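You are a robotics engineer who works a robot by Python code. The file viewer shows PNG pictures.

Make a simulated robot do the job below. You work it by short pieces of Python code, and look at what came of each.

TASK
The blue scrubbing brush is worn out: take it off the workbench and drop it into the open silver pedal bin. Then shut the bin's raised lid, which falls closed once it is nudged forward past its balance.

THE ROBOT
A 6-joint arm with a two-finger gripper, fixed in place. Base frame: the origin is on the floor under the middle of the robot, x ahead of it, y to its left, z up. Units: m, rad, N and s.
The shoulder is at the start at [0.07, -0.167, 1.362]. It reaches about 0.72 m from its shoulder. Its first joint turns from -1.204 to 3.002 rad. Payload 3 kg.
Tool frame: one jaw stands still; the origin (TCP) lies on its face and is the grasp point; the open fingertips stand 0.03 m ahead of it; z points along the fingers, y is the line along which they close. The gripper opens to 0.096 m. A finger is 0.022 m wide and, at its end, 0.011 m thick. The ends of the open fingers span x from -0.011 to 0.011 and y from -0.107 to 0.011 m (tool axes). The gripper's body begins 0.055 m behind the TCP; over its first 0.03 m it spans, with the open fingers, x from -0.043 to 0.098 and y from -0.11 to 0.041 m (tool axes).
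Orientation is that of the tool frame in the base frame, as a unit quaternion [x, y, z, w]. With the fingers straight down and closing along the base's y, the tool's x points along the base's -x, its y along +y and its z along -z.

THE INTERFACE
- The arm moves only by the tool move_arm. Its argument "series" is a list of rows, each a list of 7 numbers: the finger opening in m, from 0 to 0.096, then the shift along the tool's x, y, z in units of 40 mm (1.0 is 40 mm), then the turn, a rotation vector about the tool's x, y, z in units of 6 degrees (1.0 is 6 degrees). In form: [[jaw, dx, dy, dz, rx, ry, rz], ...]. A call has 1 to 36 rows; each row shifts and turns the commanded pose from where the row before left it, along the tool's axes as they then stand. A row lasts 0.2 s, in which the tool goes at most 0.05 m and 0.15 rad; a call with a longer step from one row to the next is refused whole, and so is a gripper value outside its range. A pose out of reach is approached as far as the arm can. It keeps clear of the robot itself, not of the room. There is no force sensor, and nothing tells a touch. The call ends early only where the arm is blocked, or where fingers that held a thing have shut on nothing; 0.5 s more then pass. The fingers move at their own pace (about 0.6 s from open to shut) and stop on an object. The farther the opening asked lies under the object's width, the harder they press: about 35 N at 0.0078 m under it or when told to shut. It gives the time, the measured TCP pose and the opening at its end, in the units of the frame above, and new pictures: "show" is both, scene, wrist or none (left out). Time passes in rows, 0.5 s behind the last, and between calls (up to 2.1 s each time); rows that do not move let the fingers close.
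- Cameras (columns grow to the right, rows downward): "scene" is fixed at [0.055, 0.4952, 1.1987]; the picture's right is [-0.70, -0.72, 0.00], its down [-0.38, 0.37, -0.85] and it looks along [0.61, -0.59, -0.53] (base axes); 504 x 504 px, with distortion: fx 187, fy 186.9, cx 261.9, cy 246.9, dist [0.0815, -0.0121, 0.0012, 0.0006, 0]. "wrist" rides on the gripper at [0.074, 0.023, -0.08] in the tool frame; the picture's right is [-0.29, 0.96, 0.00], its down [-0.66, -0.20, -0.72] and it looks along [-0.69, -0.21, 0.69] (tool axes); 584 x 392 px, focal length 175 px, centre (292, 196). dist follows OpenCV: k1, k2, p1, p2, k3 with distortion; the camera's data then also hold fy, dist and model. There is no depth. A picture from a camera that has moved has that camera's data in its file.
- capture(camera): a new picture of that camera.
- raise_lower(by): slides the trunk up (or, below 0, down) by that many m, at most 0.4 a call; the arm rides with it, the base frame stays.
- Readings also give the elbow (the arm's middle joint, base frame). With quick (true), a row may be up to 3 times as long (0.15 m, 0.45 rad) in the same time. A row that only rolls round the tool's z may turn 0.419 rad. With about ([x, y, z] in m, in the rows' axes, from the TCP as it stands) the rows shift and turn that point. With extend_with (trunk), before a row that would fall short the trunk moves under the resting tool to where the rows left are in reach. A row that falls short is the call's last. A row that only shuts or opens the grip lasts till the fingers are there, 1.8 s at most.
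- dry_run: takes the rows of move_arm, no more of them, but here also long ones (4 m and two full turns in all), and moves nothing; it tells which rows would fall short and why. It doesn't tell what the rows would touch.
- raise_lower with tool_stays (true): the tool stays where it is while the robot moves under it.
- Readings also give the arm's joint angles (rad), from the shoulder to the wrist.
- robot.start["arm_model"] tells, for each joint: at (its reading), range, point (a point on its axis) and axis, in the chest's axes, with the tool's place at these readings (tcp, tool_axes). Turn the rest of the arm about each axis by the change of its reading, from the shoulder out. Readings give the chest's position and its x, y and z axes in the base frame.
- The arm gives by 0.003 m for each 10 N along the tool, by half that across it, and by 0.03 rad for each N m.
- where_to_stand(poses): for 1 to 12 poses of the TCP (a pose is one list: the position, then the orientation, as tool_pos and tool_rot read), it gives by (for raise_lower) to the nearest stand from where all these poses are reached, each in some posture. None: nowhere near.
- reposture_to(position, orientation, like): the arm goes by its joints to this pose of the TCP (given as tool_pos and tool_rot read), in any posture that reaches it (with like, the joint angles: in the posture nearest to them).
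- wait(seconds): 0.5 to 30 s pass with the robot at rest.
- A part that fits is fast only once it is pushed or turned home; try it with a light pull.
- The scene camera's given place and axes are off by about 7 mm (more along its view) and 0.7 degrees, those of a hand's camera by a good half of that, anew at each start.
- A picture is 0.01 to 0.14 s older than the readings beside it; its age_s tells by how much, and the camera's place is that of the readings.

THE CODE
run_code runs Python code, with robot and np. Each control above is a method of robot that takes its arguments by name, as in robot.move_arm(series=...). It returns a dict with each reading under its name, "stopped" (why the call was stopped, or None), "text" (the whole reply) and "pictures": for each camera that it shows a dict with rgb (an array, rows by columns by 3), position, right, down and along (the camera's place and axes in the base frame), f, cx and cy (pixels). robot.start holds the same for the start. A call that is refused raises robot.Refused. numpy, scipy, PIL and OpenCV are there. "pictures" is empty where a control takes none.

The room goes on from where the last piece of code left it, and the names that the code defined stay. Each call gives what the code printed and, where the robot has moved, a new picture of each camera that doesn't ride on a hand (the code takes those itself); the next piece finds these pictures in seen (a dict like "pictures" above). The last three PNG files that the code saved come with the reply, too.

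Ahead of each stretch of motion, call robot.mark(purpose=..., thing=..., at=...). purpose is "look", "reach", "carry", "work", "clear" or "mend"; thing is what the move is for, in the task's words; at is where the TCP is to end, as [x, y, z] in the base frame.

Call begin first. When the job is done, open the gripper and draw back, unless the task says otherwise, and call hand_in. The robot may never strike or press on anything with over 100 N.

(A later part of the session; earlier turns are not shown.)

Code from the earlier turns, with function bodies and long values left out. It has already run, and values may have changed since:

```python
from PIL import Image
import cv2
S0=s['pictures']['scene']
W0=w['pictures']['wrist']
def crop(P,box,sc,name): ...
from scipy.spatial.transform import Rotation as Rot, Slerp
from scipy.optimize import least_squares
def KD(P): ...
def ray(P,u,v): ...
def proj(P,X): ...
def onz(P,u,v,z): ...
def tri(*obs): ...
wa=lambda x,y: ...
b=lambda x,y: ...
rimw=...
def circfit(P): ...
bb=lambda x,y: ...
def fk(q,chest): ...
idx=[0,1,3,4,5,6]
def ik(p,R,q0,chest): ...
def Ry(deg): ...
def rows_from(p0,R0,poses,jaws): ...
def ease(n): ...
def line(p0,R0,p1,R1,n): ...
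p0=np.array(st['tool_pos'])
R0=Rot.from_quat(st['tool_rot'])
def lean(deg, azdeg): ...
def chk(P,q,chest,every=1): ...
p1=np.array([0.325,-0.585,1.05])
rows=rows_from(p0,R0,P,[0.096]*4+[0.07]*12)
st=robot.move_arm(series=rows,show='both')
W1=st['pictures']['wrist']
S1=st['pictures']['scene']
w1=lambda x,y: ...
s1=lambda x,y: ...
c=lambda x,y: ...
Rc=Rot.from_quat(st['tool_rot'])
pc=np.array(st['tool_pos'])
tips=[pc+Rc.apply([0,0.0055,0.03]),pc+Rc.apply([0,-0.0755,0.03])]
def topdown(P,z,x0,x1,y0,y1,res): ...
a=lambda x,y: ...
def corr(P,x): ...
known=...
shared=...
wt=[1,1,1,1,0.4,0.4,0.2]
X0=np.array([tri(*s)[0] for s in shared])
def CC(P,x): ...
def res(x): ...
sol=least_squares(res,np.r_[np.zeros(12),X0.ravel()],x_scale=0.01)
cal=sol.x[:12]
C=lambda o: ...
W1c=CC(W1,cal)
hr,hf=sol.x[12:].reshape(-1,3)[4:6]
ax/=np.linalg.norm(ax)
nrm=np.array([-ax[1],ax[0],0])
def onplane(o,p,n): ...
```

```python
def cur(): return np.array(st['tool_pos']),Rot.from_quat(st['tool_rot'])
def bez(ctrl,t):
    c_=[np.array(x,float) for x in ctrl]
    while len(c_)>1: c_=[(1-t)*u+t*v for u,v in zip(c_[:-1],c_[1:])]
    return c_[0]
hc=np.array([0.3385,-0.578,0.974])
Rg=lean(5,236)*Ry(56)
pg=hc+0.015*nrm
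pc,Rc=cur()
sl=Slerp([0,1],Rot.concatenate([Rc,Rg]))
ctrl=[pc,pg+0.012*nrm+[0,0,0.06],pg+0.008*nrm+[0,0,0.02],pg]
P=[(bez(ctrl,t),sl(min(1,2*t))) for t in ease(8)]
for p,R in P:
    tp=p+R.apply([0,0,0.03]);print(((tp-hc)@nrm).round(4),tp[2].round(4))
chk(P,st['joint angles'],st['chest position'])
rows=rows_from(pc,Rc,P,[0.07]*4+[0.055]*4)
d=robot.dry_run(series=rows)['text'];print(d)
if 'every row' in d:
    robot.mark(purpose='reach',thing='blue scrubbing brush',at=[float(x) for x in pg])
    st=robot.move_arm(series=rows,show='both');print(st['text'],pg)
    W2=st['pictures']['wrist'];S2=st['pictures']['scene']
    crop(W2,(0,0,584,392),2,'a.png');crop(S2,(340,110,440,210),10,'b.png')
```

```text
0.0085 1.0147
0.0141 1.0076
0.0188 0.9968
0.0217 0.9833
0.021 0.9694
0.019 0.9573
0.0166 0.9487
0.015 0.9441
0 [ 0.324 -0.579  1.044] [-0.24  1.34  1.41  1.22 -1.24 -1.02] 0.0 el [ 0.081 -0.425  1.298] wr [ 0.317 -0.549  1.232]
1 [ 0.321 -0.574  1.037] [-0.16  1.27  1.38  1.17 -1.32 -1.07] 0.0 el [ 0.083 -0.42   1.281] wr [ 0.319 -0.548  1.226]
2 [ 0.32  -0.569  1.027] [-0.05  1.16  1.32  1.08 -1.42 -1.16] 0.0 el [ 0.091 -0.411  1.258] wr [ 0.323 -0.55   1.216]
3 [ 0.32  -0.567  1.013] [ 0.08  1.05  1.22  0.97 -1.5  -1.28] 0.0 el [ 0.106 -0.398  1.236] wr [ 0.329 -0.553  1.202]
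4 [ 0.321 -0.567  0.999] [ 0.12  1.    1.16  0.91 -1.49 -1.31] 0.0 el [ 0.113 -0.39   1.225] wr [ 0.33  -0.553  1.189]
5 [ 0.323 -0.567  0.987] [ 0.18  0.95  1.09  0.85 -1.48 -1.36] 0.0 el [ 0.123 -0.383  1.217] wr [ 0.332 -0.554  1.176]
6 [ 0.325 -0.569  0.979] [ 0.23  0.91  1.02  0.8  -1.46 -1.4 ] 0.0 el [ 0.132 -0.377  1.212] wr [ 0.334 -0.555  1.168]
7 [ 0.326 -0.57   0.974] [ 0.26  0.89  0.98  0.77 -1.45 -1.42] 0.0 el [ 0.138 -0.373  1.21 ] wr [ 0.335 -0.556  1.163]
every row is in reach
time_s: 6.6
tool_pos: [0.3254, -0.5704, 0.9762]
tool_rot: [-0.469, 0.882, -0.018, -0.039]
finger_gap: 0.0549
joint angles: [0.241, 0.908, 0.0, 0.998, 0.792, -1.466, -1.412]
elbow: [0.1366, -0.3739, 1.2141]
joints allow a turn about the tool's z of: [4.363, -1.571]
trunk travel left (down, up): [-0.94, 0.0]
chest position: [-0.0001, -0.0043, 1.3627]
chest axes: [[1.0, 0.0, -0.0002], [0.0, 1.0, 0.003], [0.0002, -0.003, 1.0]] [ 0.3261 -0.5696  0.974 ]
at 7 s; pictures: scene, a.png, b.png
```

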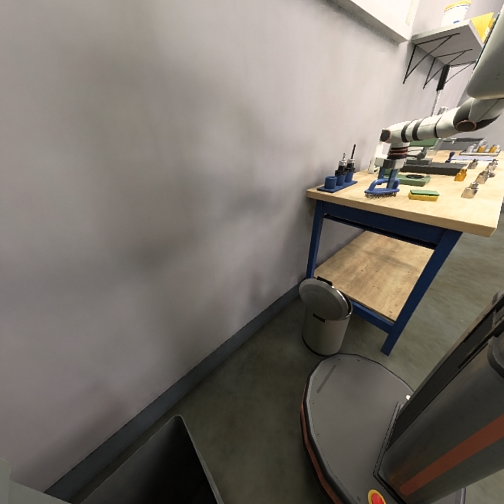

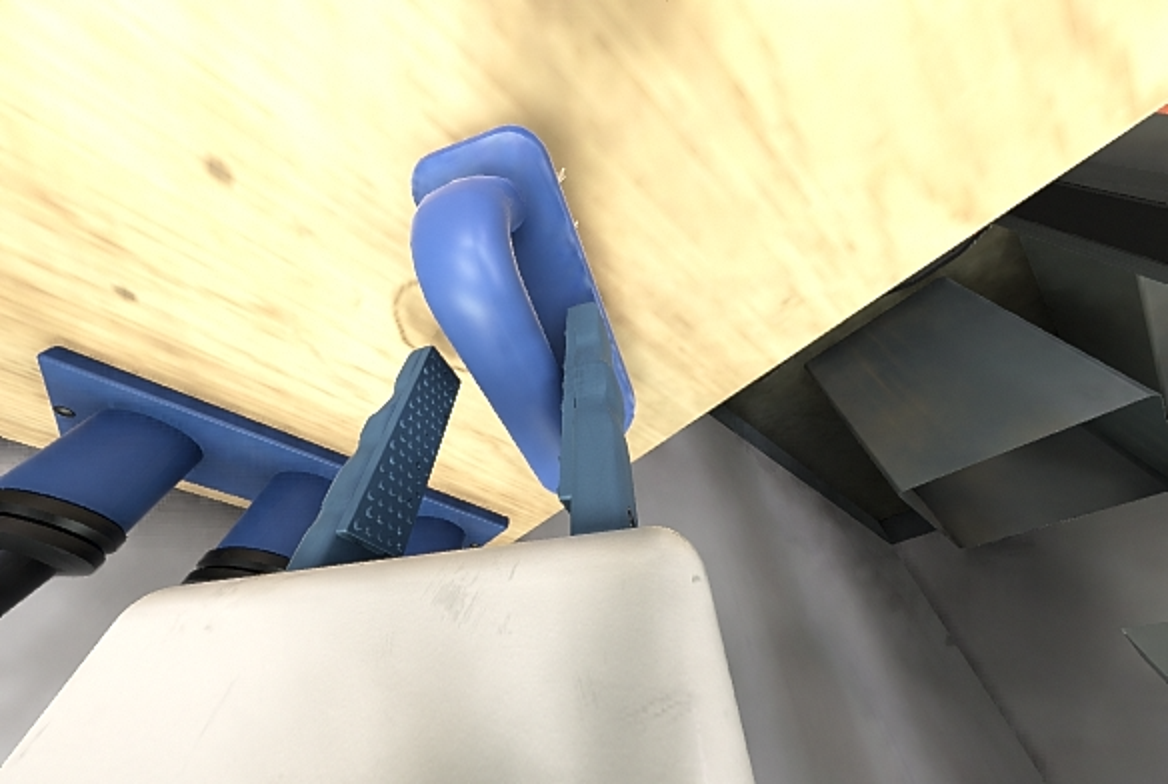

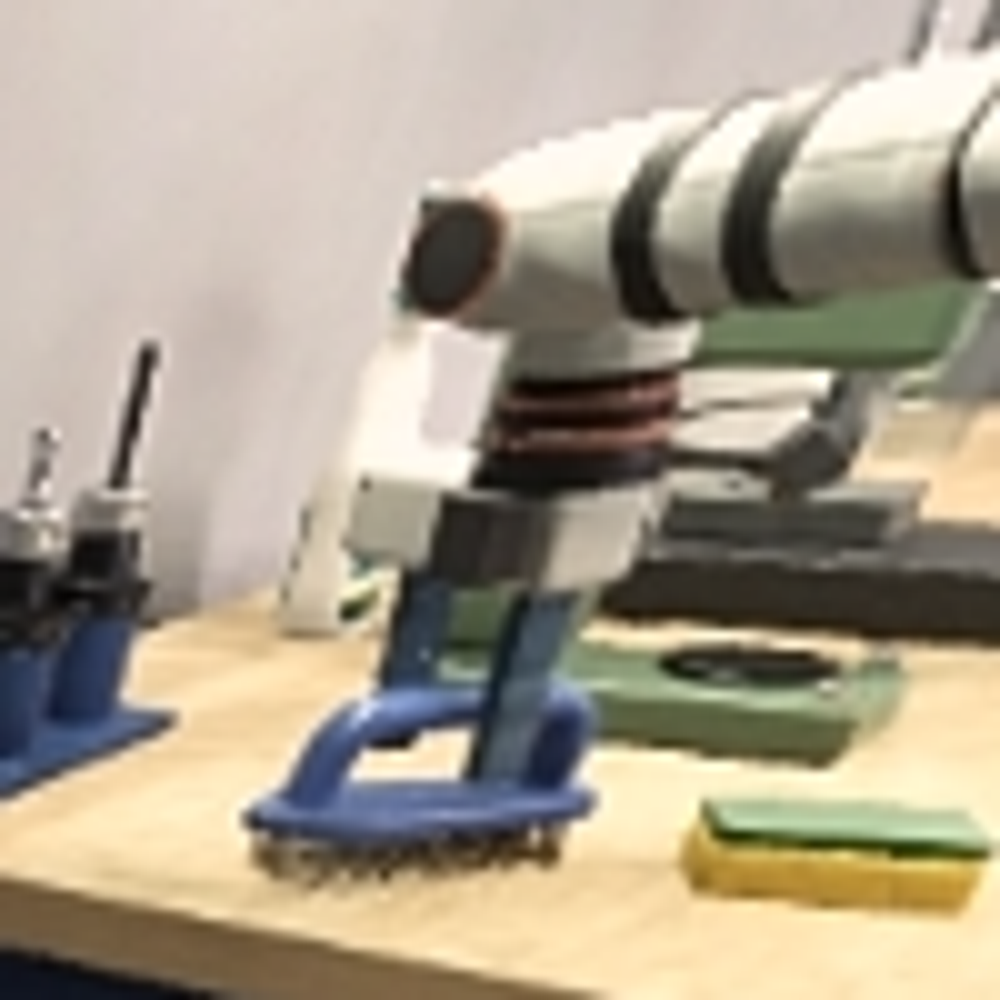

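```python
w2=lambda x,y:(W2,x/2-.5,y/2-.5)
pc,Rc=cur()
print([Rc.inv().apply(onz(*C(w2(*p)),0.972)-pc) for p in [(430,310),(525,290),(555,360),(485,395),(520,455)]])
print('knots',tri(C(w1(399,171)),C(w2(218,169))),tri(C(w1(331,260)),C(w2(125,293))))
print('edge',[onz(*C(w2(*p)),0.895) for p in [(640,458),(1160,105)]],[onz(*C(w1(*p)),0.895) for p in [(640,428),(1160,48)]])
for z in (0.3,0.32,0.34,0.36):
    cc,r=circfit([onz(*C(wa(*p)),z) for p in rimw])
    print(z,cc,round(r,4),[float(np.linalg.norm(onz(*C(b(*p)),z)[:2]-cc).round(3)) for p in [(575,420),(563,467),(535,492),(555,365),(500,303)]])
print(circfit([onz(*C(b(*p)),0) for p in [(178,660),(215,735),(280,790),(350,812),(440,795)]]))
print('tab',tri(C(b(305,172)),C(w1(818,360))),tri(C(b(415,222)),C(w1(858,330))))
crop(W1,(360,115,460,195),10,'a.png')
```

```text
[array([ 0.0367, -0.0304,  0.0072]), array([ 0.0345, -0.002 ,  0.0072]), array([ 0.0102, -0.0023,  0.0051]), array([ 0.0031, -0.0308,  0.0043]), array([-0.0304, -0.0327,  0.0014])]
knots (array([ 0.3843, -0.7194,  0.8899]), [0.0003, 0.0003]) (array([ 0.4844, -0.7538,  0.8904]), [0.0003, 0.0003])
edge [array([ 0.4046, -0.4494,  0.895 ]), array([ 0.1396, -0.4499,  0.895 ])] [array([ 0.4617, -0.4521,  0.895 ]), array([ 0.138 , -0.4502,  0.895 ])]
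0.3 [ 0.3529 -0.3216] 0.1272 [0.125, 0.112, 0.102, 0.138, 0.156]
0.32 [ 0.3546 -0.3167] 0.1242 [0.121, 0.114, 0.108, 0.128, 0.14]
0.34 [ 0.3563 -0.3117] 0.1212 [0.118, 0.117, 0.116, 0.118, 0.124]
0.36 [ 0.3579 -0.3068] 0.1182 [0.118, 0.123, 0.125, 0.111, 0.109]
(array([ 0.3594, -0.3091]), np.float64(0.12114788510264625))
tab (array([ 0.3772, -0.1602,  0.6112]), [0.0017, 0.0017]) (array([ 0.3105, -0.1674,  0.6104]), [0.0001, 0.0001])
at 7 s; pictures: a.png
```

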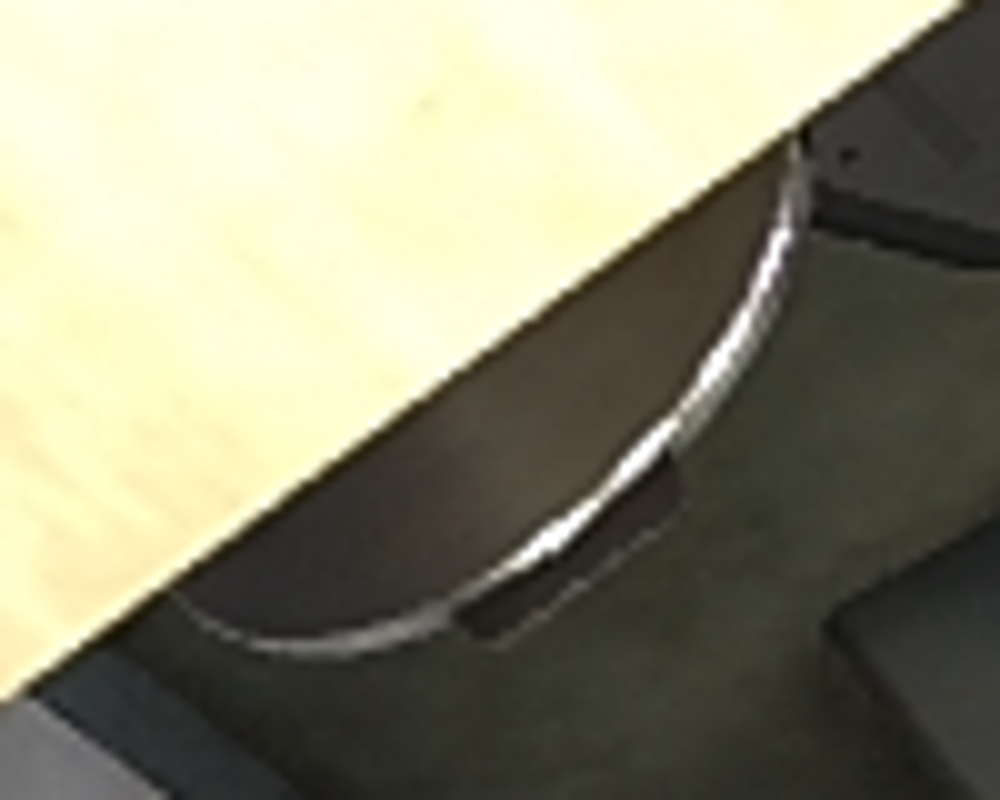

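```python
st=robot.move_arm(series=[[0.04,0,-0.0015/0.04,0.003/0.04,0,0,0],[0.016,0,0,0,0,0,0]],show='both');print(st['text'])
W3=st['pictures']['wrist'];crop(W3,(0,0,584,392),2,'a.png')
def curve(ctrl,n):
    ts=np.linspace(0,1,400);pts=np.array([bez(ctrl,t) for t in ts]);s=np.r_[0,np.cumsum(np.linalg.norm(np.diff(pts,axis=0),axis=1))]
    return [bez(ctrl,np.interp(e*s[-1],s,ts)) for e in ease(n)]
pc,Rc=cur()
pd=np.array([0.338,-0.313,0.77])
ctrl=[pc,pc+[0,0,0.09],[0.33,-0.45,1.05],[0.338,-0.27,1.06],[0.338,-0.28,0.98],pd]
P=[(p,Rc) for p in curve(ctrl,18)]
chk(P,st['joint angles'],st['chest position'])
rows=rows_from(pc,Rc,P,[0.016]*len(P))
print(robot.dry_run(series=rows)['text'])
```

```text
time_s: 7.4
tool_pos: [0.3254, -0.5716, 0.9744]
tool_rot: [-0.469, 0.882, -0.016, -0.04]
finger_gap: 0.0252
joint angles: [0.258, 0.897, 0.0, 0.976, 0.78, -1.461, -1.426]
elbow: [0.139, -0.3723, 1.2111]
joints allow a turn about the tool's z of: [4.363, -1.571]
trunk travel left (down, up): [-0.94, 0.0]
chest position: [0.0001, -0.0041, 1.3627]
chest axes: [[1.0, 0.0, -0.0003], [0.0, 1.0, 0.0029], [0.0003, -0.0029, 1.0]]
0 [ 0.325 -0.57   0.988] [ 0.24  0.92  1.02  0.81 -1.49 -1.4 ] 0.0 el [ 0.133 -0.379  1.216] wr [ 0.336 -0.558  1.177]
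1 [ 0.326 -0.564  1.005] [ 0.15  0.99  1.16  0.9  -1.53 -1.31] 0.0 el [ 0.118 -0.389  1.225] wr [ 0.336 -0.551  1.195]
2 [ 0.326 -0.547  1.022] [ 0.02  1.09  1.34  1.02 -1.53 -1.18] 0.0 el [ 0.099 -0.402  1.241] wr [ 0.337 -0.534  1.211]
3 [ 0.327 -0.521  1.034] [-0.13  1.2   1.52  1.14 -1.48 -1.01] 0.0 el [ 0.084 -0.415  1.266] wr [ 0.338 -0.509  1.223]
4 [ 0.329 -0.491  1.04 ] [-0.28  1.34  1.69  1.25 -1.39 -0.85] 0.0 el [ 0.079 -0.425  1.298] wr [ 0.339 -0.478  1.23 ]
5 [ 0.33  -0.456  1.043] [-0.39  1.45  1.83  1.3  -1.3  -0.69] 0.0 el [ 0.082 -0.43   1.322] wr [ 0.341 -0.444  1.232]
6 [ 0.332 -0.42   1.04 ] [-0.28  1.26  1.94  1.14 -1.49 -0.62] 0.0 el [ 0.073 -0.419  1.278] wr [ 0.342 -0.407  1.23 ]
7 [ 0.333 -0.383  1.032] [-0.17  0.98  2.01  0.92 -1.72 -0.62] 0.0 el [ 0.071 -0.388  1.215] wr [ 0.344 -0.37   1.222]
8 [ 0.335 -0.348  1.016] [-0.1   0.69  2.02  0.66 -1.89 -0.7 ] 0.0 el [ 0.077 -0.336  1.158] wr [ 0.345 -0.335  1.206]
9 [ 0.336 -0.32   0.99 ] [-0.06  0.44  1.96  0.41 -1.93 -0.83] 0.0 el [ 0.082 -0.282  1.125] wr [ 0.347 -0.307  1.179]
10 [ 0.337 -0.304  0.956] [-0.05  0.3   1.85  0.25 -1.85 -0.91] 0.0 el [ 0.083 -0.248  1.111] wr [ 0.348 -0.291  1.145]
11 [ 0.338 -0.298  0.92 ] [-0.05  0.24  1.72  0.18 -1.72 -0.95] 0.0 el [ 0.084 -0.232  1.107] wr [ 0.348 -0.286  1.109]
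12 [ 0.338 -0.299  0.885] [-0.03  0.21  1.57  0.14 -1.6  -0.98] 0.0 el [ 0.088 -0.224  1.105] wr [ 0.348 -0.286  1.074]
13 [ 0.338 -0.301  0.853] [-0.    0.19  1.42  0.12 -1.47 -1.  ] 0.0 el [ 0.096 -0.219  1.105] wr [ 0.349 -0.289  1.043]
14 [ 0.338 -0.305  0.826] [ 0.04  0.18  1.26  0.12 -1.36 -1.02] 0.0 el [ 0.106 -0.216  1.106] wr [ 0.349 -0.292  1.015]
15 [ 0.338 -0.308  0.802] [ 0.09  0.17  1.1   0.11 -1.25 -1.04] 0.0 el [ 0.119 -0.214  1.108] wr [ 0.349 -0.296  0.991]
16 [ 0.338 -0.311  0.783] [ 0.14  0.16  0.95  0.11 -1.15 -1.05] 0.0 el [ 0.134 -0.213  1.111] wr [ 0.349 -0.298  0.972]
17 [ 0.338 -0.313  0.77 ] [ 0.2   0.16  0.82  0.1  -1.07 -1.07] 0.0 el [ 0.147 -0.212  1.114] wr [ 0.349 -0.3    0.959]
would fall short: row 6 (row 6: the arm can't take that pose from this posture; short by 0.032 m and 0.0 rad; another posture of the arm reaches the last pose; with extend_with the robot looks for a place from which the rows are in reach)
at 7 s; pictures: scene, a.png
```

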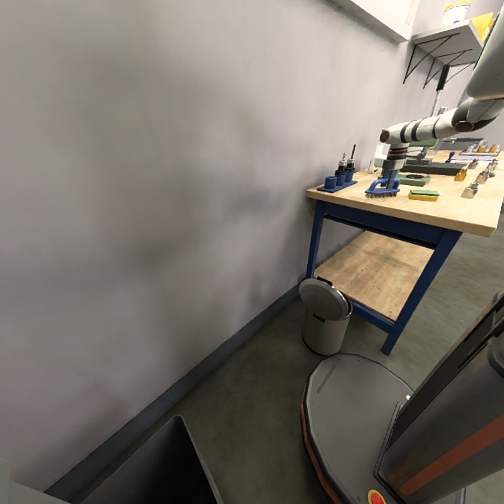

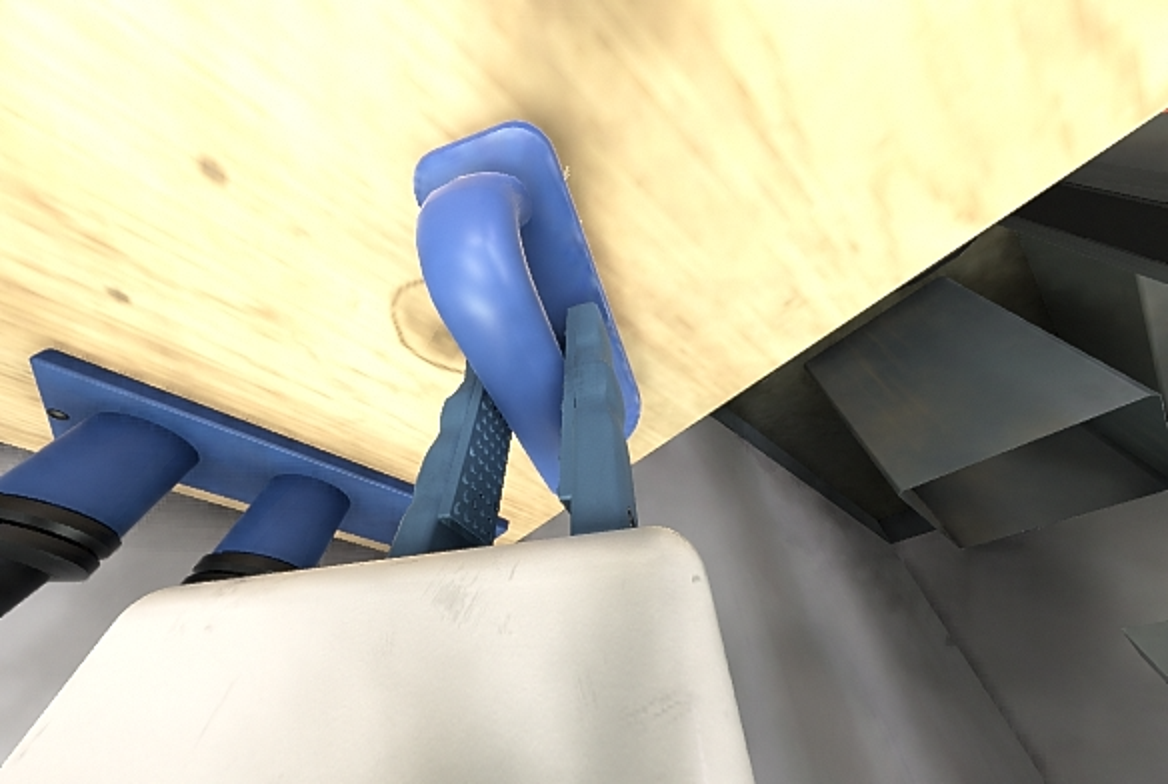

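```python
ctrl=[pc,pc+[0,0,0.07],[0.355,-0.45,1.015],[0.355,-0.26,1.03],[0.338,-0.28,0.97],pd]
P=[(p,Rc) for p in curve(ctrl,18)]
chk(P,st['joint angles'],st['chest position'])
rows=rows_from(pc,Rc,P,[0.016]*len(P))
d=robot.dry_run(series=rows)['text'];print(d)
# brush underside must stay over the bench top till its rear end is past the edge
ok=all(p[2]>pc[2]+0.01 or p[1]-0.085>-0.44 for p,_ in P);print(ok)
if 'every row' in d and ok:
    robot.mark(purpose='carry',thing='blue scrubbing brush',at=[0.338,-0.313,0.37])
    st=robot.move_arm(series=rows,show='both');print(st['text'])
    W4=st['pictures']['wrist'];S4=st['pictures']['scene']
    crop(W4,(0,0,584,392),2,'a.png');crop(S4,(270,160,470,360),5,'b.png')
```

```text
0 [ 0.326 -0.57   0.987] [ 0.24  0.92  1.02  0.8  -1.49 -1.4 ] 0.0 el [ 0.134 -0.378  1.215] wr [ 0.336 -0.557  1.176]
1 [ 0.328 -0.56   1.001] [ 0.16  0.97  1.16  0.88 -1.53 -1.31] 0.0 el [ 0.12  -0.386  1.221] wr [ 0.338 -0.547  1.19 ]
2 [ 0.331 -0.54   1.011] [ 0.06  1.02  1.32  0.95 -1.54 -1.19] 0.0 el [ 0.105 -0.394  1.228] wr [ 0.342 -0.528  1.2  ]
3 [ 0.335 -0.514  1.017] [-0.02  1.06  1.47  0.99 -1.55 -1.06] 0.0 el [ 0.094 -0.398  1.233] wr [ 0.346 -0.502  1.206]
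4 [ 0.339 -0.485  1.019] [-0.07  1.06  1.6   0.99 -1.57 -0.95] 0.0 el [ 0.087 -0.399  1.233] wr [ 0.349 -0.472  1.208]
5 [ 0.342 -0.453  1.018] [-0.09  1.02  1.72  0.95 -1.62 -0.85] 0.0 el [ 0.083 -0.393  1.223] wr [ 0.353 -0.44   1.208]
6 [ 0.345 -0.418  1.015] [-0.08  0.91  1.81  0.86 -1.7  -0.79] 0.0 el [ 0.083 -0.378  1.201] wr [ 0.355 -0.406  1.205]
7 [ 0.346 -0.383  1.009] [-0.05  0.76  1.87  0.72 -1.8  -0.78] 0.0 el [ 0.086 -0.35   1.171] wr [ 0.357 -0.371  1.198]
8 [ 0.347 -0.349  0.996] [-0.03  0.57  1.89  0.53 -1.88 -0.82] 0.0 el [ 0.09  -0.311  1.141] wr [ 0.357 -0.337  1.186]
9 [ 0.346 -0.32   0.975] [-0.02  0.39  1.86  0.34 -1.89 -0.88] 0.0 el [ 0.092 -0.27   1.12 ] wr [ 0.356 -0.307  1.164]
10 [ 0.344 -0.302  0.944] [-0.03  0.27  1.78  0.21 -1.81 -0.93] 0.0 el [ 0.09  -0.241  1.11 ] wr [ 0.354 -0.29   1.133]
11 [ 0.342 -0.297  0.91 ] [-0.03  0.22  1.67  0.16 -1.69 -0.96] 0.0 el [ 0.089 -0.227  1.106] wr [ 0.352 -0.284  1.1  ]
12 [ 0.34  -0.297  0.878] [-0.02  0.2   1.53  0.13 -1.57 -0.98] 0.0 el [ 0.092 -0.221  1.105] wr [ 0.351 -0.285  1.067]
13 [ 0.339 -0.301  0.848] [ 0.01  0.18  1.39  0.12 -1.45 -1.  ] 0.0 el [ 0.098 -0.218  1.105] wr [ 0.35  -0.288  1.038]
14 [ 0.338 -0.304  0.822] [ 0.05  0.18  1.24  0.11 -1.34 -1.02] 0.0 el [ 0.108 -0.216  1.106] wr [ 0.349 -0.292  1.011]
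15 [ 0.338 -0.308  0.8  ] [ 0.09  0.17  1.09  0.11 -1.24 -1.04] 0.0 el [ 0.121 -0.214  1.108] wr [ 0.349 -0.295  0.989]
16 [ 0.338 -0.311  0.782] [ 0.15  0.16  0.94  0.11 -1.15 -1.05] 0.0 el [ 0.134 -0.213  1.111] wr [ 0.349 -0.298  0.972]
17 [ 0.338 -0.313  0.77 ] [ 0.2   0.16  0.82  0.1  -1.07 -1.07] 0.0 el [ 0.147 -0.212  1.114] wr [ 0.349 -0.3    0.959]
every row is in reach
True
time_s: 12.1
tool_pos: [0.3398, -0.315, 0.7681]
tool_rot: [-0.471, 0.881, -0.019, -0.04]
finger_gap: 0.0252
joint angles: [0.199, 0.166, 0.0, 0.808, 0.103, -1.058, -1.072]
elbow: [0.1459, -0.2109, 1.1142]
joints allow a turn about the tool's z of: [4.014, -1.92]
trunk travel left (down, up): [-0.94, 0.0]
chest position: [-0.0002, -0.0027, 1.3624]
chest axes: [[1.0, 0.0, -0.0005], [0.0, 1.0, 0.0019], [0.0005, -0.0019, 1.0]]
at 12 s; pictures: scene, a.png, b.png
```

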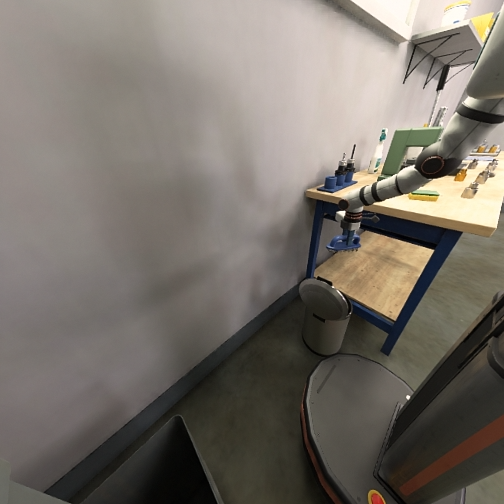

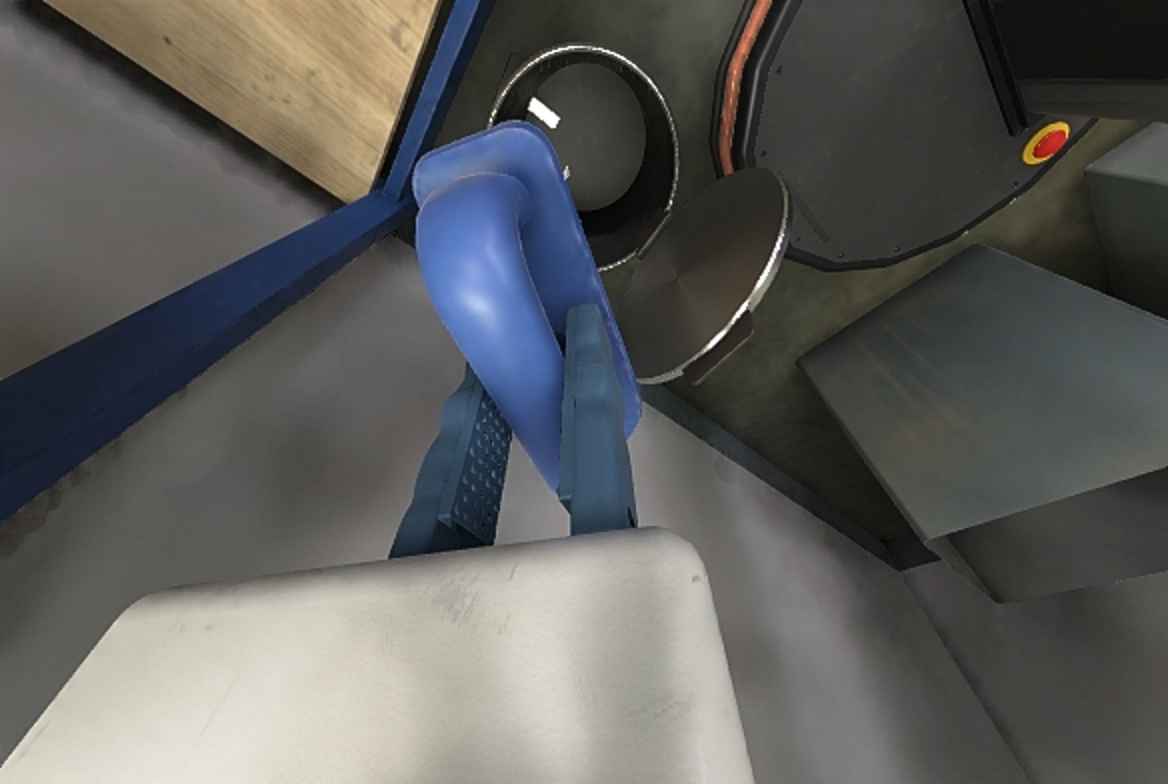

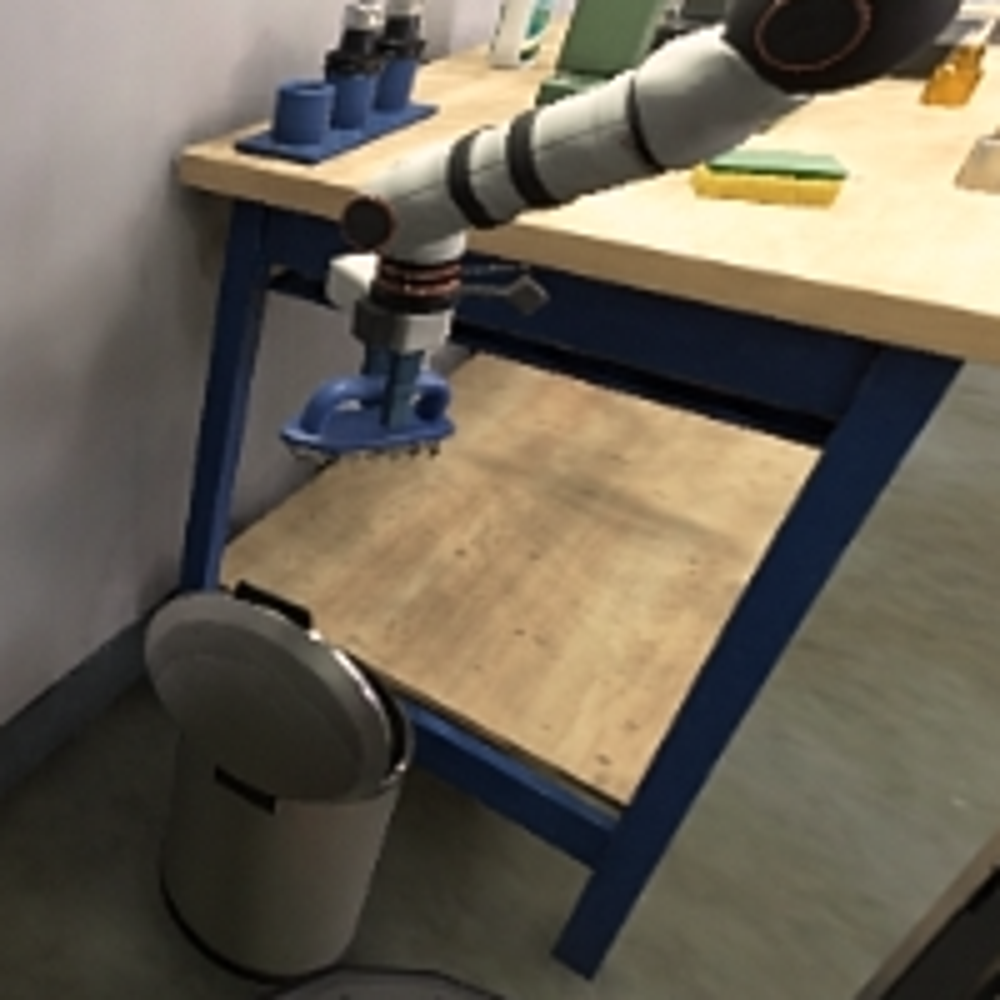

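```python
w4=lambda x,y:(W4,x/2-.5,y/2-.5)
rim4=[(491,120),(505,89),(530,62),(575,47),(620,57),(655,90),(675,135),(677,175),(669,208),(632,257),(603,270)]
for z in (0.32,0.34,0.36):print(z,circfit([onz(*C(w4(*p)),z) for p in rim4]),circfit([onz(*C(wa(*p)),z) for p in rimw]))
print('tab',tri(C(b(305,172)),C(w1(818,360)),C(w4(697,385))),tri(C(b(415,222)),C(w1(858,330)),C(w4(753,332))))
print('hinge',[onz(*C(w4(*p)),0.345) for p in [(640,255),(668,215)]])
pn,Rn=cur()
for nme,X in dict(rear=(0.30,-0.635,0.925),nose=(0.392,-0.50,0.925),rl=(0.285,-0.62,0.925),rr=(0.32,-0.646,0.925)).items():
    Y=pn+Rn.apply(Rc.inv().apply(np.array(X)-pc));print(nme,Y)
crop(W4,(230,10,410,200),5.5,'a.png')
```

```text
0.32 (array([ 0.3649, -0.3086]), np.float64(0.1258094390096066)) (array([ 0.3546, -0.3167]), np.float64(0.12424035464613026))
0.34 (array([ 0.3616, -0.3104]), np.float64(0.12108921688712278)) (array([ 0.3563, -0.3117]), np.float64(0.12123959994343932))
0.36 (array([ 0.3584, -0.3122]), np.float64(0.11636899476463851)) (array([ 0.3579, -0.3068]), np.float64(0.11823884524074822))
tab (array([ 0.3763, -0.1584,  0.6127]), [0.0016, 0.0031, 0.0025]) (array([ 0.3111, -0.1664,  0.6114]), [0.0008, 0.0016, 0.0023])
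hinge [array([ 0.3797, -0.187 ,  0.345 ]), array([ 0.3185, -0.1958,  0.345 ])]
rear [ 0.3148 -0.3788  0.719 ]
nose [ 0.4062 -0.2433  0.7185]
rl [ 0.2998 -0.3638  0.7188]
rr [ 0.3349 -0.3897  0.7191]
at 12 s; pictures: a.png
```

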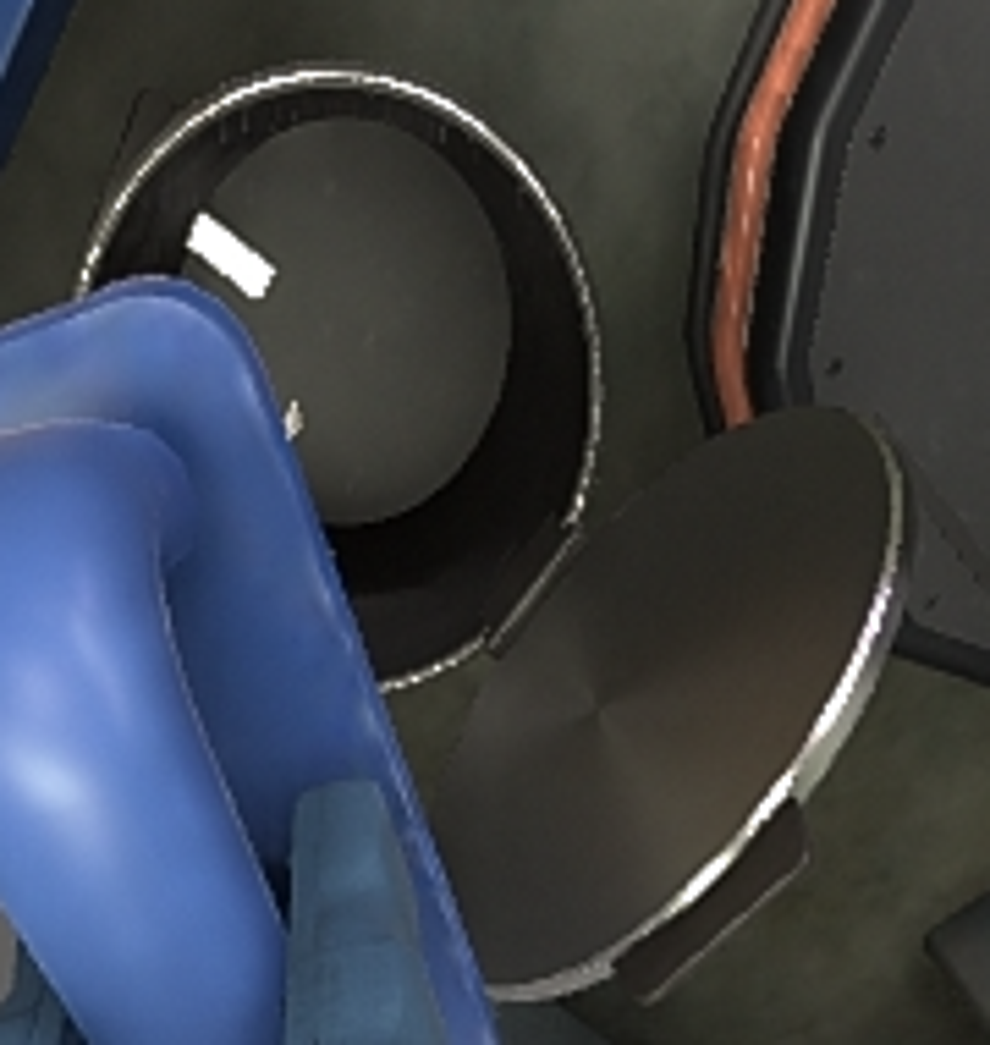

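```python
st=robot.raise_lower(by=-0.4);print(st['text'])
W5=robot.capture(camera='wrist')['pictures']['wrist'];S5=robot.capture(camera='scene')['pictures']['scene']
crop(W5,(0,0,584,392),2,'a.png');crop(S5,(270,190,450,370),5,'b.png')
```

```text
time_s: 17.5
tool_pos: [0.3398, -0.3142, 0.3688]
tool_rot: [-0.471, 0.881, -0.019, -0.04]
finger_gap: 0.0252
joint angles: [0.197, 0.166, 0.0, 0.813, 0.103, -1.061, -1.07]
elbow: [0.1492, -0.2058, 0.7153]
trunk travel left (down, up): [-0.54, 0.4]
chest position: [0.0018, -0.0015, 0.9629]
chest axes: [[1.0, 0.0, -0.0005], [0.0, 1.0, 0.0019], [0.0005, -0.0019, 1.0]]
at 18 s; pictures: scene, a.png, b.png
```

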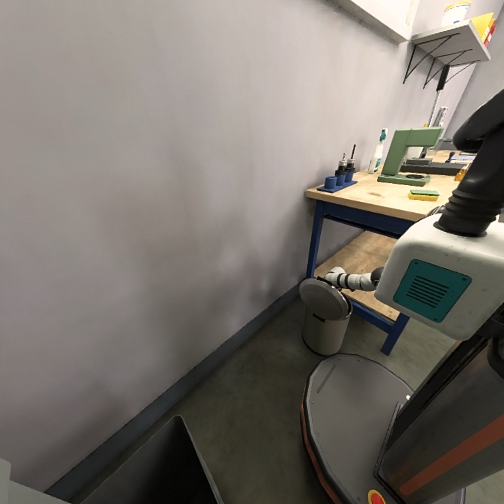

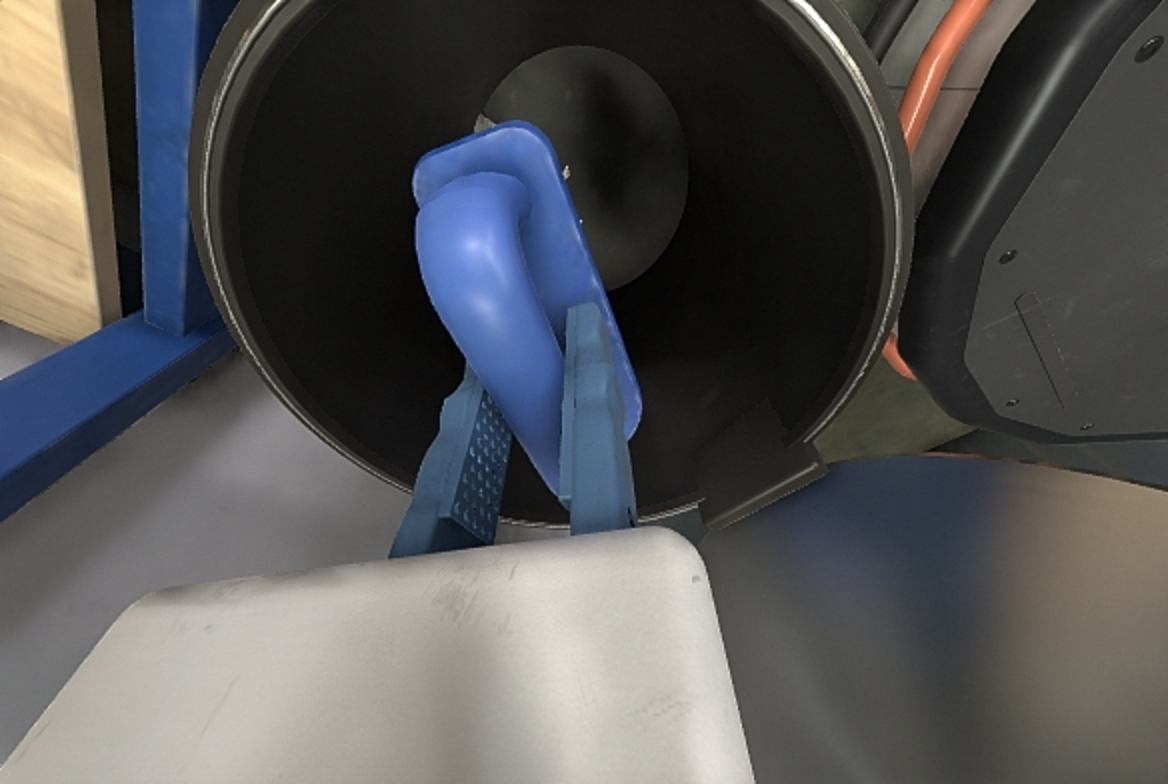

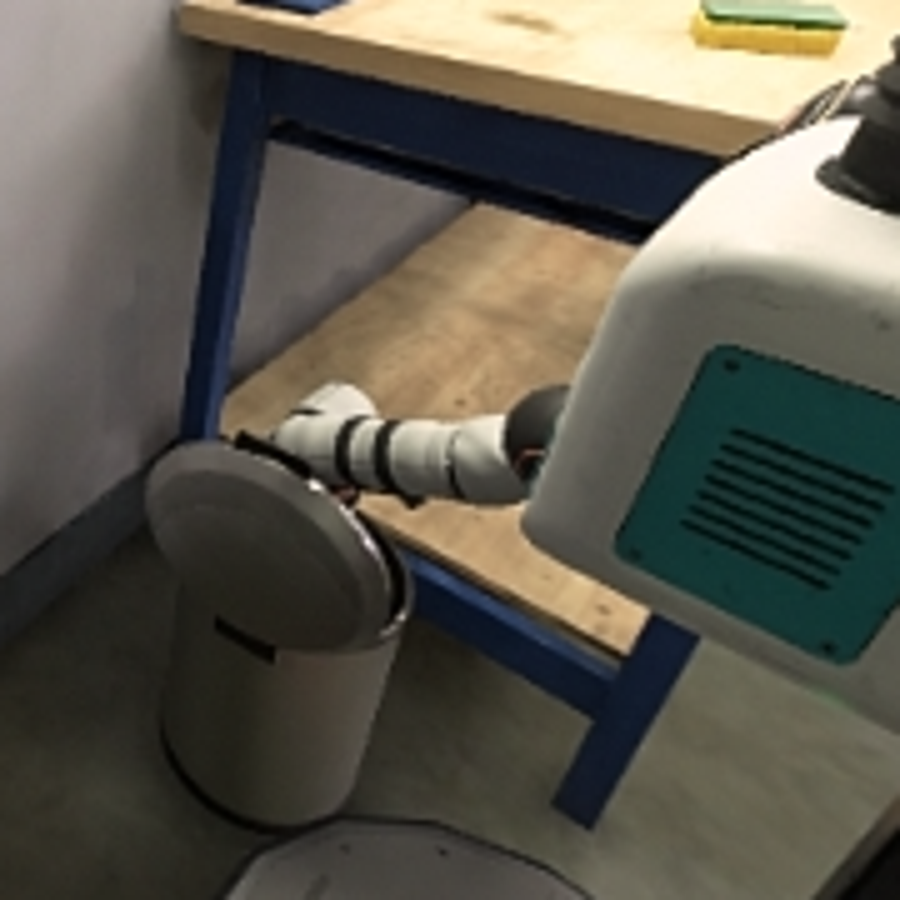

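```python
robot.mark(purpose='clear',thing='blue scrubbing brush',at=st['tool_pos'])
st=robot.move_arm(series=[[0.06,0,0,0,0,0,0]],show='both');print(st['text'])
W6=st['pictures']['wrist'];crop(W6,(0,0,584,392),2,'a.png')
chest=np.array(st['chest position'])
for yaw in (56,96):
  for ln in (10,20,30):
    R=lean(ln,75)*Ry(yaw)
    for tip in [(0.33,-0.2,0.645),(0.33,-0.12,0.645),(0.33,-0.11,0.585)]:
        p=np.array(tip)-R.apply([0,0,0.03])
        for dz in (0,0.25):
            q,e=ik(p,R,st['joint angles'],chest+[0,0,dz]);print(yaw,ln,tip,dz,q[idx].round(2),round(e,4))
```

```text
time_s: 18.3
tool_pos: [0.3393, -0.3139, 0.3685]
tool_rot: [-0.471, 0.881, -0.019, -0.04]
finger_gap: 0.0607
joint angles: [0.195, 0.166, 0.0, 0.812, 0.103, -1.061, -1.072]
elbow: [0.1465, -0.2097, 0.7137]
joints allow a turn about the tool's z of: [4.014, -1.92]
trunk travel left (down, up): [-0.54, 0.4]
chest position: [0.0017, -0.0014, 0.963]
chest axes: [[1.0, 0.0, -0.0003], [0.0, 1.0, 0.0018], [0.0003, -0.0018, 1.0]]
56 10 (0.33, -0.2, 0.645) 0 [-0.12  0.53  2.43  0.84 -2.01 -0.39] 0.0152
56 10 (0.33, -0.2, 0.645) 0.25 [-0.1   0.04  1.47  0.22 -1.33 -1.02] 0.0
56 10 (0.33, -0.12, 0.645) 0 [-0.06 -0.4   2.26 -0.22 -2.01 -1.14] 0.0438
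56 10 (0.33, -0.12, 0.645) 0.25 [-0.1  -0.21  1.45 -0.04 -1.3  -0.99] 0.0
56 10 (0.33, -0.11, 0.585) 0 [-0.04 -0.4   2.1  -0.22 -2.01 -1.1 ] 0.0118
56 10 (0.33, -0.11, 0.585) 0.25 [ 0.01 -0.19  1.07 -0.02 -1.04 -0.97] 0.0
56 20 (0.33, -0.2, 0.645) 0 [-0.22  0.87  2.42  1.12 -1.62 -0.28] 0.0
56 20 (0.33, -0.2, 0.645) 0.25 [-0.12  0.17  1.48  0.52 -1.29 -1.08] 0.0
56 20 (0.33, -0.12, 0.645) 0 [-0.14  0.21  2.46  0.73 -2.01 -0.51] 0.0303
56 20 (0.33, -0.12, 0.645) 0.25 [-0.13 -0.09  1.5   0.26 -1.29 -1.06] 0.0
56 20 (0.33, -0.11, 0.585) 0 [-0.11 -0.29  2.2   0.05 -2.01 -1.  ] 0.0
56 20 (0.33, -0.11, 0.585) 0.25 [-0.01 -0.09  1.12  0.28 -1.04 -1.12] 0.0
56 30 (0.33, -0.2, 0.645) 0 [-0.49  1.54  2.36  1.52 -0.81 -0.31] 0.0065
56 30 (0.33, -0.2, 0.645) 0.25 [-0.12  0.28  1.41  0.83 -1.23 -1.19] 0.0
56 30 (0.33, -0.12, 0.645) 0 [-0.14  0.18  2.45  0.76 -2.   -0.5 ] 0.0
56 30 (0.33, -0.12, 0.645) 0.25 [-0.15  0.03  1.49  0.57 -1.25 -1.13] 0.0
56 30 (0.33, -0.11, 0.585) 0 [-0.2   0.    2.27  0.53 -1.87 -0.76] 0.0
56 30 (0.33, -0.11, 0.585) 0.25 [ 0.    0.    1.08  0.61 -1.03 -1.28] 0.0
96 10 (0.33, -0.2, 0.645) 0 [-0.12  0.53  2.43  0.84 -2.01 -1.09] 0.0152
96 10 (0.33, -0.2, 0.645) 0.25 [-0.1   0.04  1.47  0.22 -1.33 -1.72] 0.0
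96 10 (0.33, -0.12, 0.645) 0 [-0.06 -0.4   2.26 -0.22 -2.01 -1.83] 0.0439
96 10 (0.33, -0.12, 0.645) 0.25 [-0.1  -0.21  1.45 -0.04 -1.3  -1.69] 0.0
96 10 (0.33, -0.11, 0.585) 0 [-0.04 -0.4   2.1  -0.22 -2.01 -1.8 ] 0.0119
96 10 (0.33, -0.11, 0.585) 0.25 [ 0.01 -0.19  1.07 -0.02 -1.04 -1.67] 0.0
96 20 (0.33, -0.2, 0.645) 0 [-0.22  0.87  2.43  1.12 -1.62 -0.98] 0.0
96 20 (0.33, -0.2, 0.645) 0.25 [-0.12  0.17  1.48  0.52 -1.29 -1.78] 0.0
96 20 (0.33, -0.12, 0.645) 0 [-0.14  0.21  2.46  0.73 -2.01 -1.21] 0.0303
96 20 (0.33, -0.12, 0.645) 0.25 [-0.13 -0.09  1.5   0.26 -1.29 -1.75] 0.0
96 20 (0.33, -0.11, 0.585) 0 [-0.11 -0.29  2.2   0.05 -2.01 -1.69] 0.0
96 20 (0.33, -0.11, 0.585) 0.25 [-0.01 -0.09  1.12  0.28 -1.04 -1.82] 0.0
96 30 (0.33, -0.2, 0.645) 0 [-0.49  1.54  2.36  1.52 -0.82 -1.01] 0.0065
96 30 (0.33, -0.2, 0.645) 0.25 [-0.12  0.28  1.41  0.83 -1.23 -1.89] 0.0
96 30 (0.33, -0.12, 0.645) 0 [-0.14  0.18  2.45  0.76 -2.   -1.2 ] 0.0
96 30 (0.33, -0.12, 0.645) 0.25 [-0.15  0.03  1.49  0.57 -1.25 -1.83] 0.0
96 30 (0.33, -0.11, 0.585) 0 [-0.2   0.    2.27  0.53 -1.87 -1.46] 0.0
96 30 (0.33, -0.11, 0.585) 0.25 [ 0.    0.    1.08  0.61 -1.03 -1.98] 0.0
at 18 s; pictures: scene, a.png
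```

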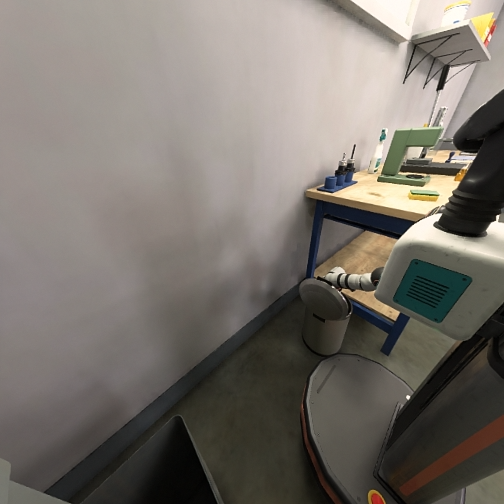

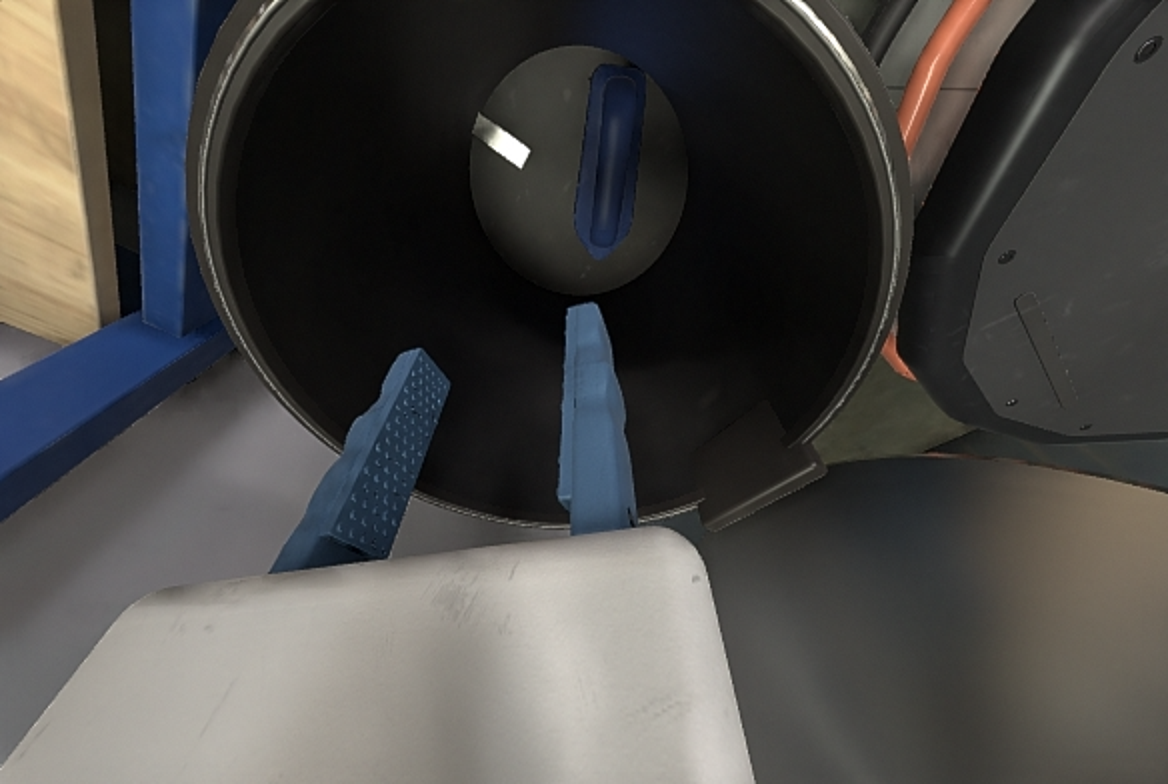

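```python
robot.mark(purpose='clear',thing='silver pedal bin',at=[0.339,-0.314,0.629])
st=robot.raise_lower(by=0.26);print(st['text'])
pc,Rc=cur()
nl=np.array([np.cos(np.radians(97)),np.sin(np.radians(97)),0]);tab=np.array([0.3437,-0.1624,0.612])
Rl=lean(4,97)*Ry(97)
mid=tab+0.06*nl;mid[2]=0.572
pb=mid-Rl.apply([0,-0.03,0.03])
ctrl=[pc,pc+[0,0.01,0.06],[pb[0]+0.01,-0.17,0.705],pb+[0,0.012,0.115],pb]
n=12
sl=Slerp([0,1],Rot.concatenate([Rc,Rl]))
P=[(p,sl(min(1,1.5*t))) for p,t in zip(curve(ctrl,n),ease(n))]
chk(P,st['joint angles'],st['chest position'])
ok=True
for p,R in P:
    T=np.array([p+R.apply([x,y,0.03]) for x in (-.011,.011) for y in (.011,-.072)]);s_=(T-tab)@nl
    print(s_.min().round(3),s_.max().round(3),T[:,2].min().round(3))
    if s_.max()>-0.035 and s_.min()<0.035 and T[:,2].min()<0.63: ok=False
rows=rows_from(pc,Rc,P,[0.06]*n)
d=robot.dry_run(series=rows)['text'];print(d,ok)
if 'every row' in d and ok:
    robot.mark(purpose='reach',thing="the bin's raised lid",at=[float(x) for x in pb])
    st=robot.move_arm(series=rows,show='both');print(st['text'],pb)
    W7=st['pictures']['wrist'];S7=st['pictures']['scene']
    crop(W7,(0,0,584,392),2,'a.png');crop(S7,(250,190,430,370),5,'b.png')
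```

```text
time_s: 22.0
tool_pos: [0.3393, -0.3146, 0.628]
tool_rot: [-0.471, 0.881, -0.019, -0.04]
finger_gap: 0.0607
joint angles: [0.199, 0.166, 0.0, 0.805, 0.103, -1.056, -1.072]
elbow: [0.1463, -0.2102, 0.975]
trunk travel left (down, up): [-0.8, 0.14]
chest position: [0.001, -0.0038, 1.2238]
chest axes: [[1.0, 0.0, -0.0003], [0.0, 1.0, 0.0019], [0.0003, -0.0019, 1.0]]
0 [ 0.339 -0.311  0.64 ] [ 0.15  0.16  0.92  0.11 -1.12 -1.11] 0.0 el [ 0.136 -0.212  0.972] wr [ 0.348 -0.298  0.829]
1 [ 0.337 -0.299  0.655] [ 0.08  0.15  1.08  0.11 -1.21 -1.15] 0.0 el [ 0.119 -0.21   0.968] wr [ 0.345 -0.289  0.844]
2 [ 0.334 -0.279  0.669] [ 0.02  0.12  1.23  0.09 -1.28 -1.22] 0.0 el [ 0.103 -0.201  0.964] wr [ 0.34  -0.272  0.858]
3 [ 0.33  -0.253  0.68 ] [-0.03  0.07  1.35  0.05 -1.34 -1.3 ] 0.0 el [ 0.089 -0.187  0.961] wr [ 0.335 -0.25   0.87 ]
4 [ 0.326 -0.223  0.688] [-0.07 -0.01  1.43  0.   -1.37 -1.4 ] 0.0 el [ 0.079 -0.168  0.96 ] wr [ 0.329 -0.224  0.878]
5 [ 0.321 -0.191  0.692] [-0.1  -0.09  1.48 -0.06 -1.39 -1.51] 0.0 el [ 0.071 -0.145  0.961] wr [ 0.323 -0.197  0.882]
6 [ 0.316 -0.159  0.691] [-0.12 -0.18  1.48 -0.13 -1.37 -1.63] 0.0 el [ 0.067 -0.122  0.964] wr [ 0.317 -0.17   0.881]
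7 [ 0.311 -0.131  0.68 ] [-0.12 -0.25  1.41 -0.19 -1.31 -1.67] 0.0 el [ 0.067 -0.104  0.968] wr [ 0.313 -0.144  0.869]
8 [ 0.308 -0.113  0.657] [-0.09 -0.28  1.28 -0.22 -1.2  -1.64] 0.0 el [ 0.074 -0.097  0.97 ] wr [ 0.31  -0.126  0.847]
9 [ 0.307 -0.108  0.634] [-0.05 -0.27  1.13 -0.22 -1.1  -1.6 ] 0.0 el [ 0.086 -0.1    0.97 ] wr [ 0.309 -0.121  0.823]
10 [ 0.307 -0.108  0.614] [ 0.01 -0.25  0.98 -0.21 -1.01 -1.58] 0.0 el [ 0.099 -0.105  0.97 ] wr [ 0.309 -0.121  0.804]
11 [ 0.307 -0.109  0.602] [ 0.05 -0.23  0.87 -0.2  -0.94 -1.56] 0.0 el [ 0.11  -0.109  0.97 ] wr [ 0.308 -0.122  0.791]
-0.201 -0.133 0.608
-0.186 -0.121 0.623
-0.16 -0.1 0.637
-0.127 -0.074 0.649
-0.089 -0.044 0.657
-0.048 -0.012 0.661
-0.007 0.02 0.66
0.027 0.049 0.649
0.044 0.066 0.627
0.05 0.072 0.603
0.05 0.072 0.584
0.049 0.071 0.571
would fall short: row 8, 9 (row 8: the arm would meet the robot's body; short by 0.025 m and 0.052 rad; no clear posture reaches the last pose from here; it does with the tool turned by [-0.262, -0.035, 0.0] rad about the base axes; with extend_with the robot looks for a place from which the rows are in reach) True
at 22 s; pictures: scene
```

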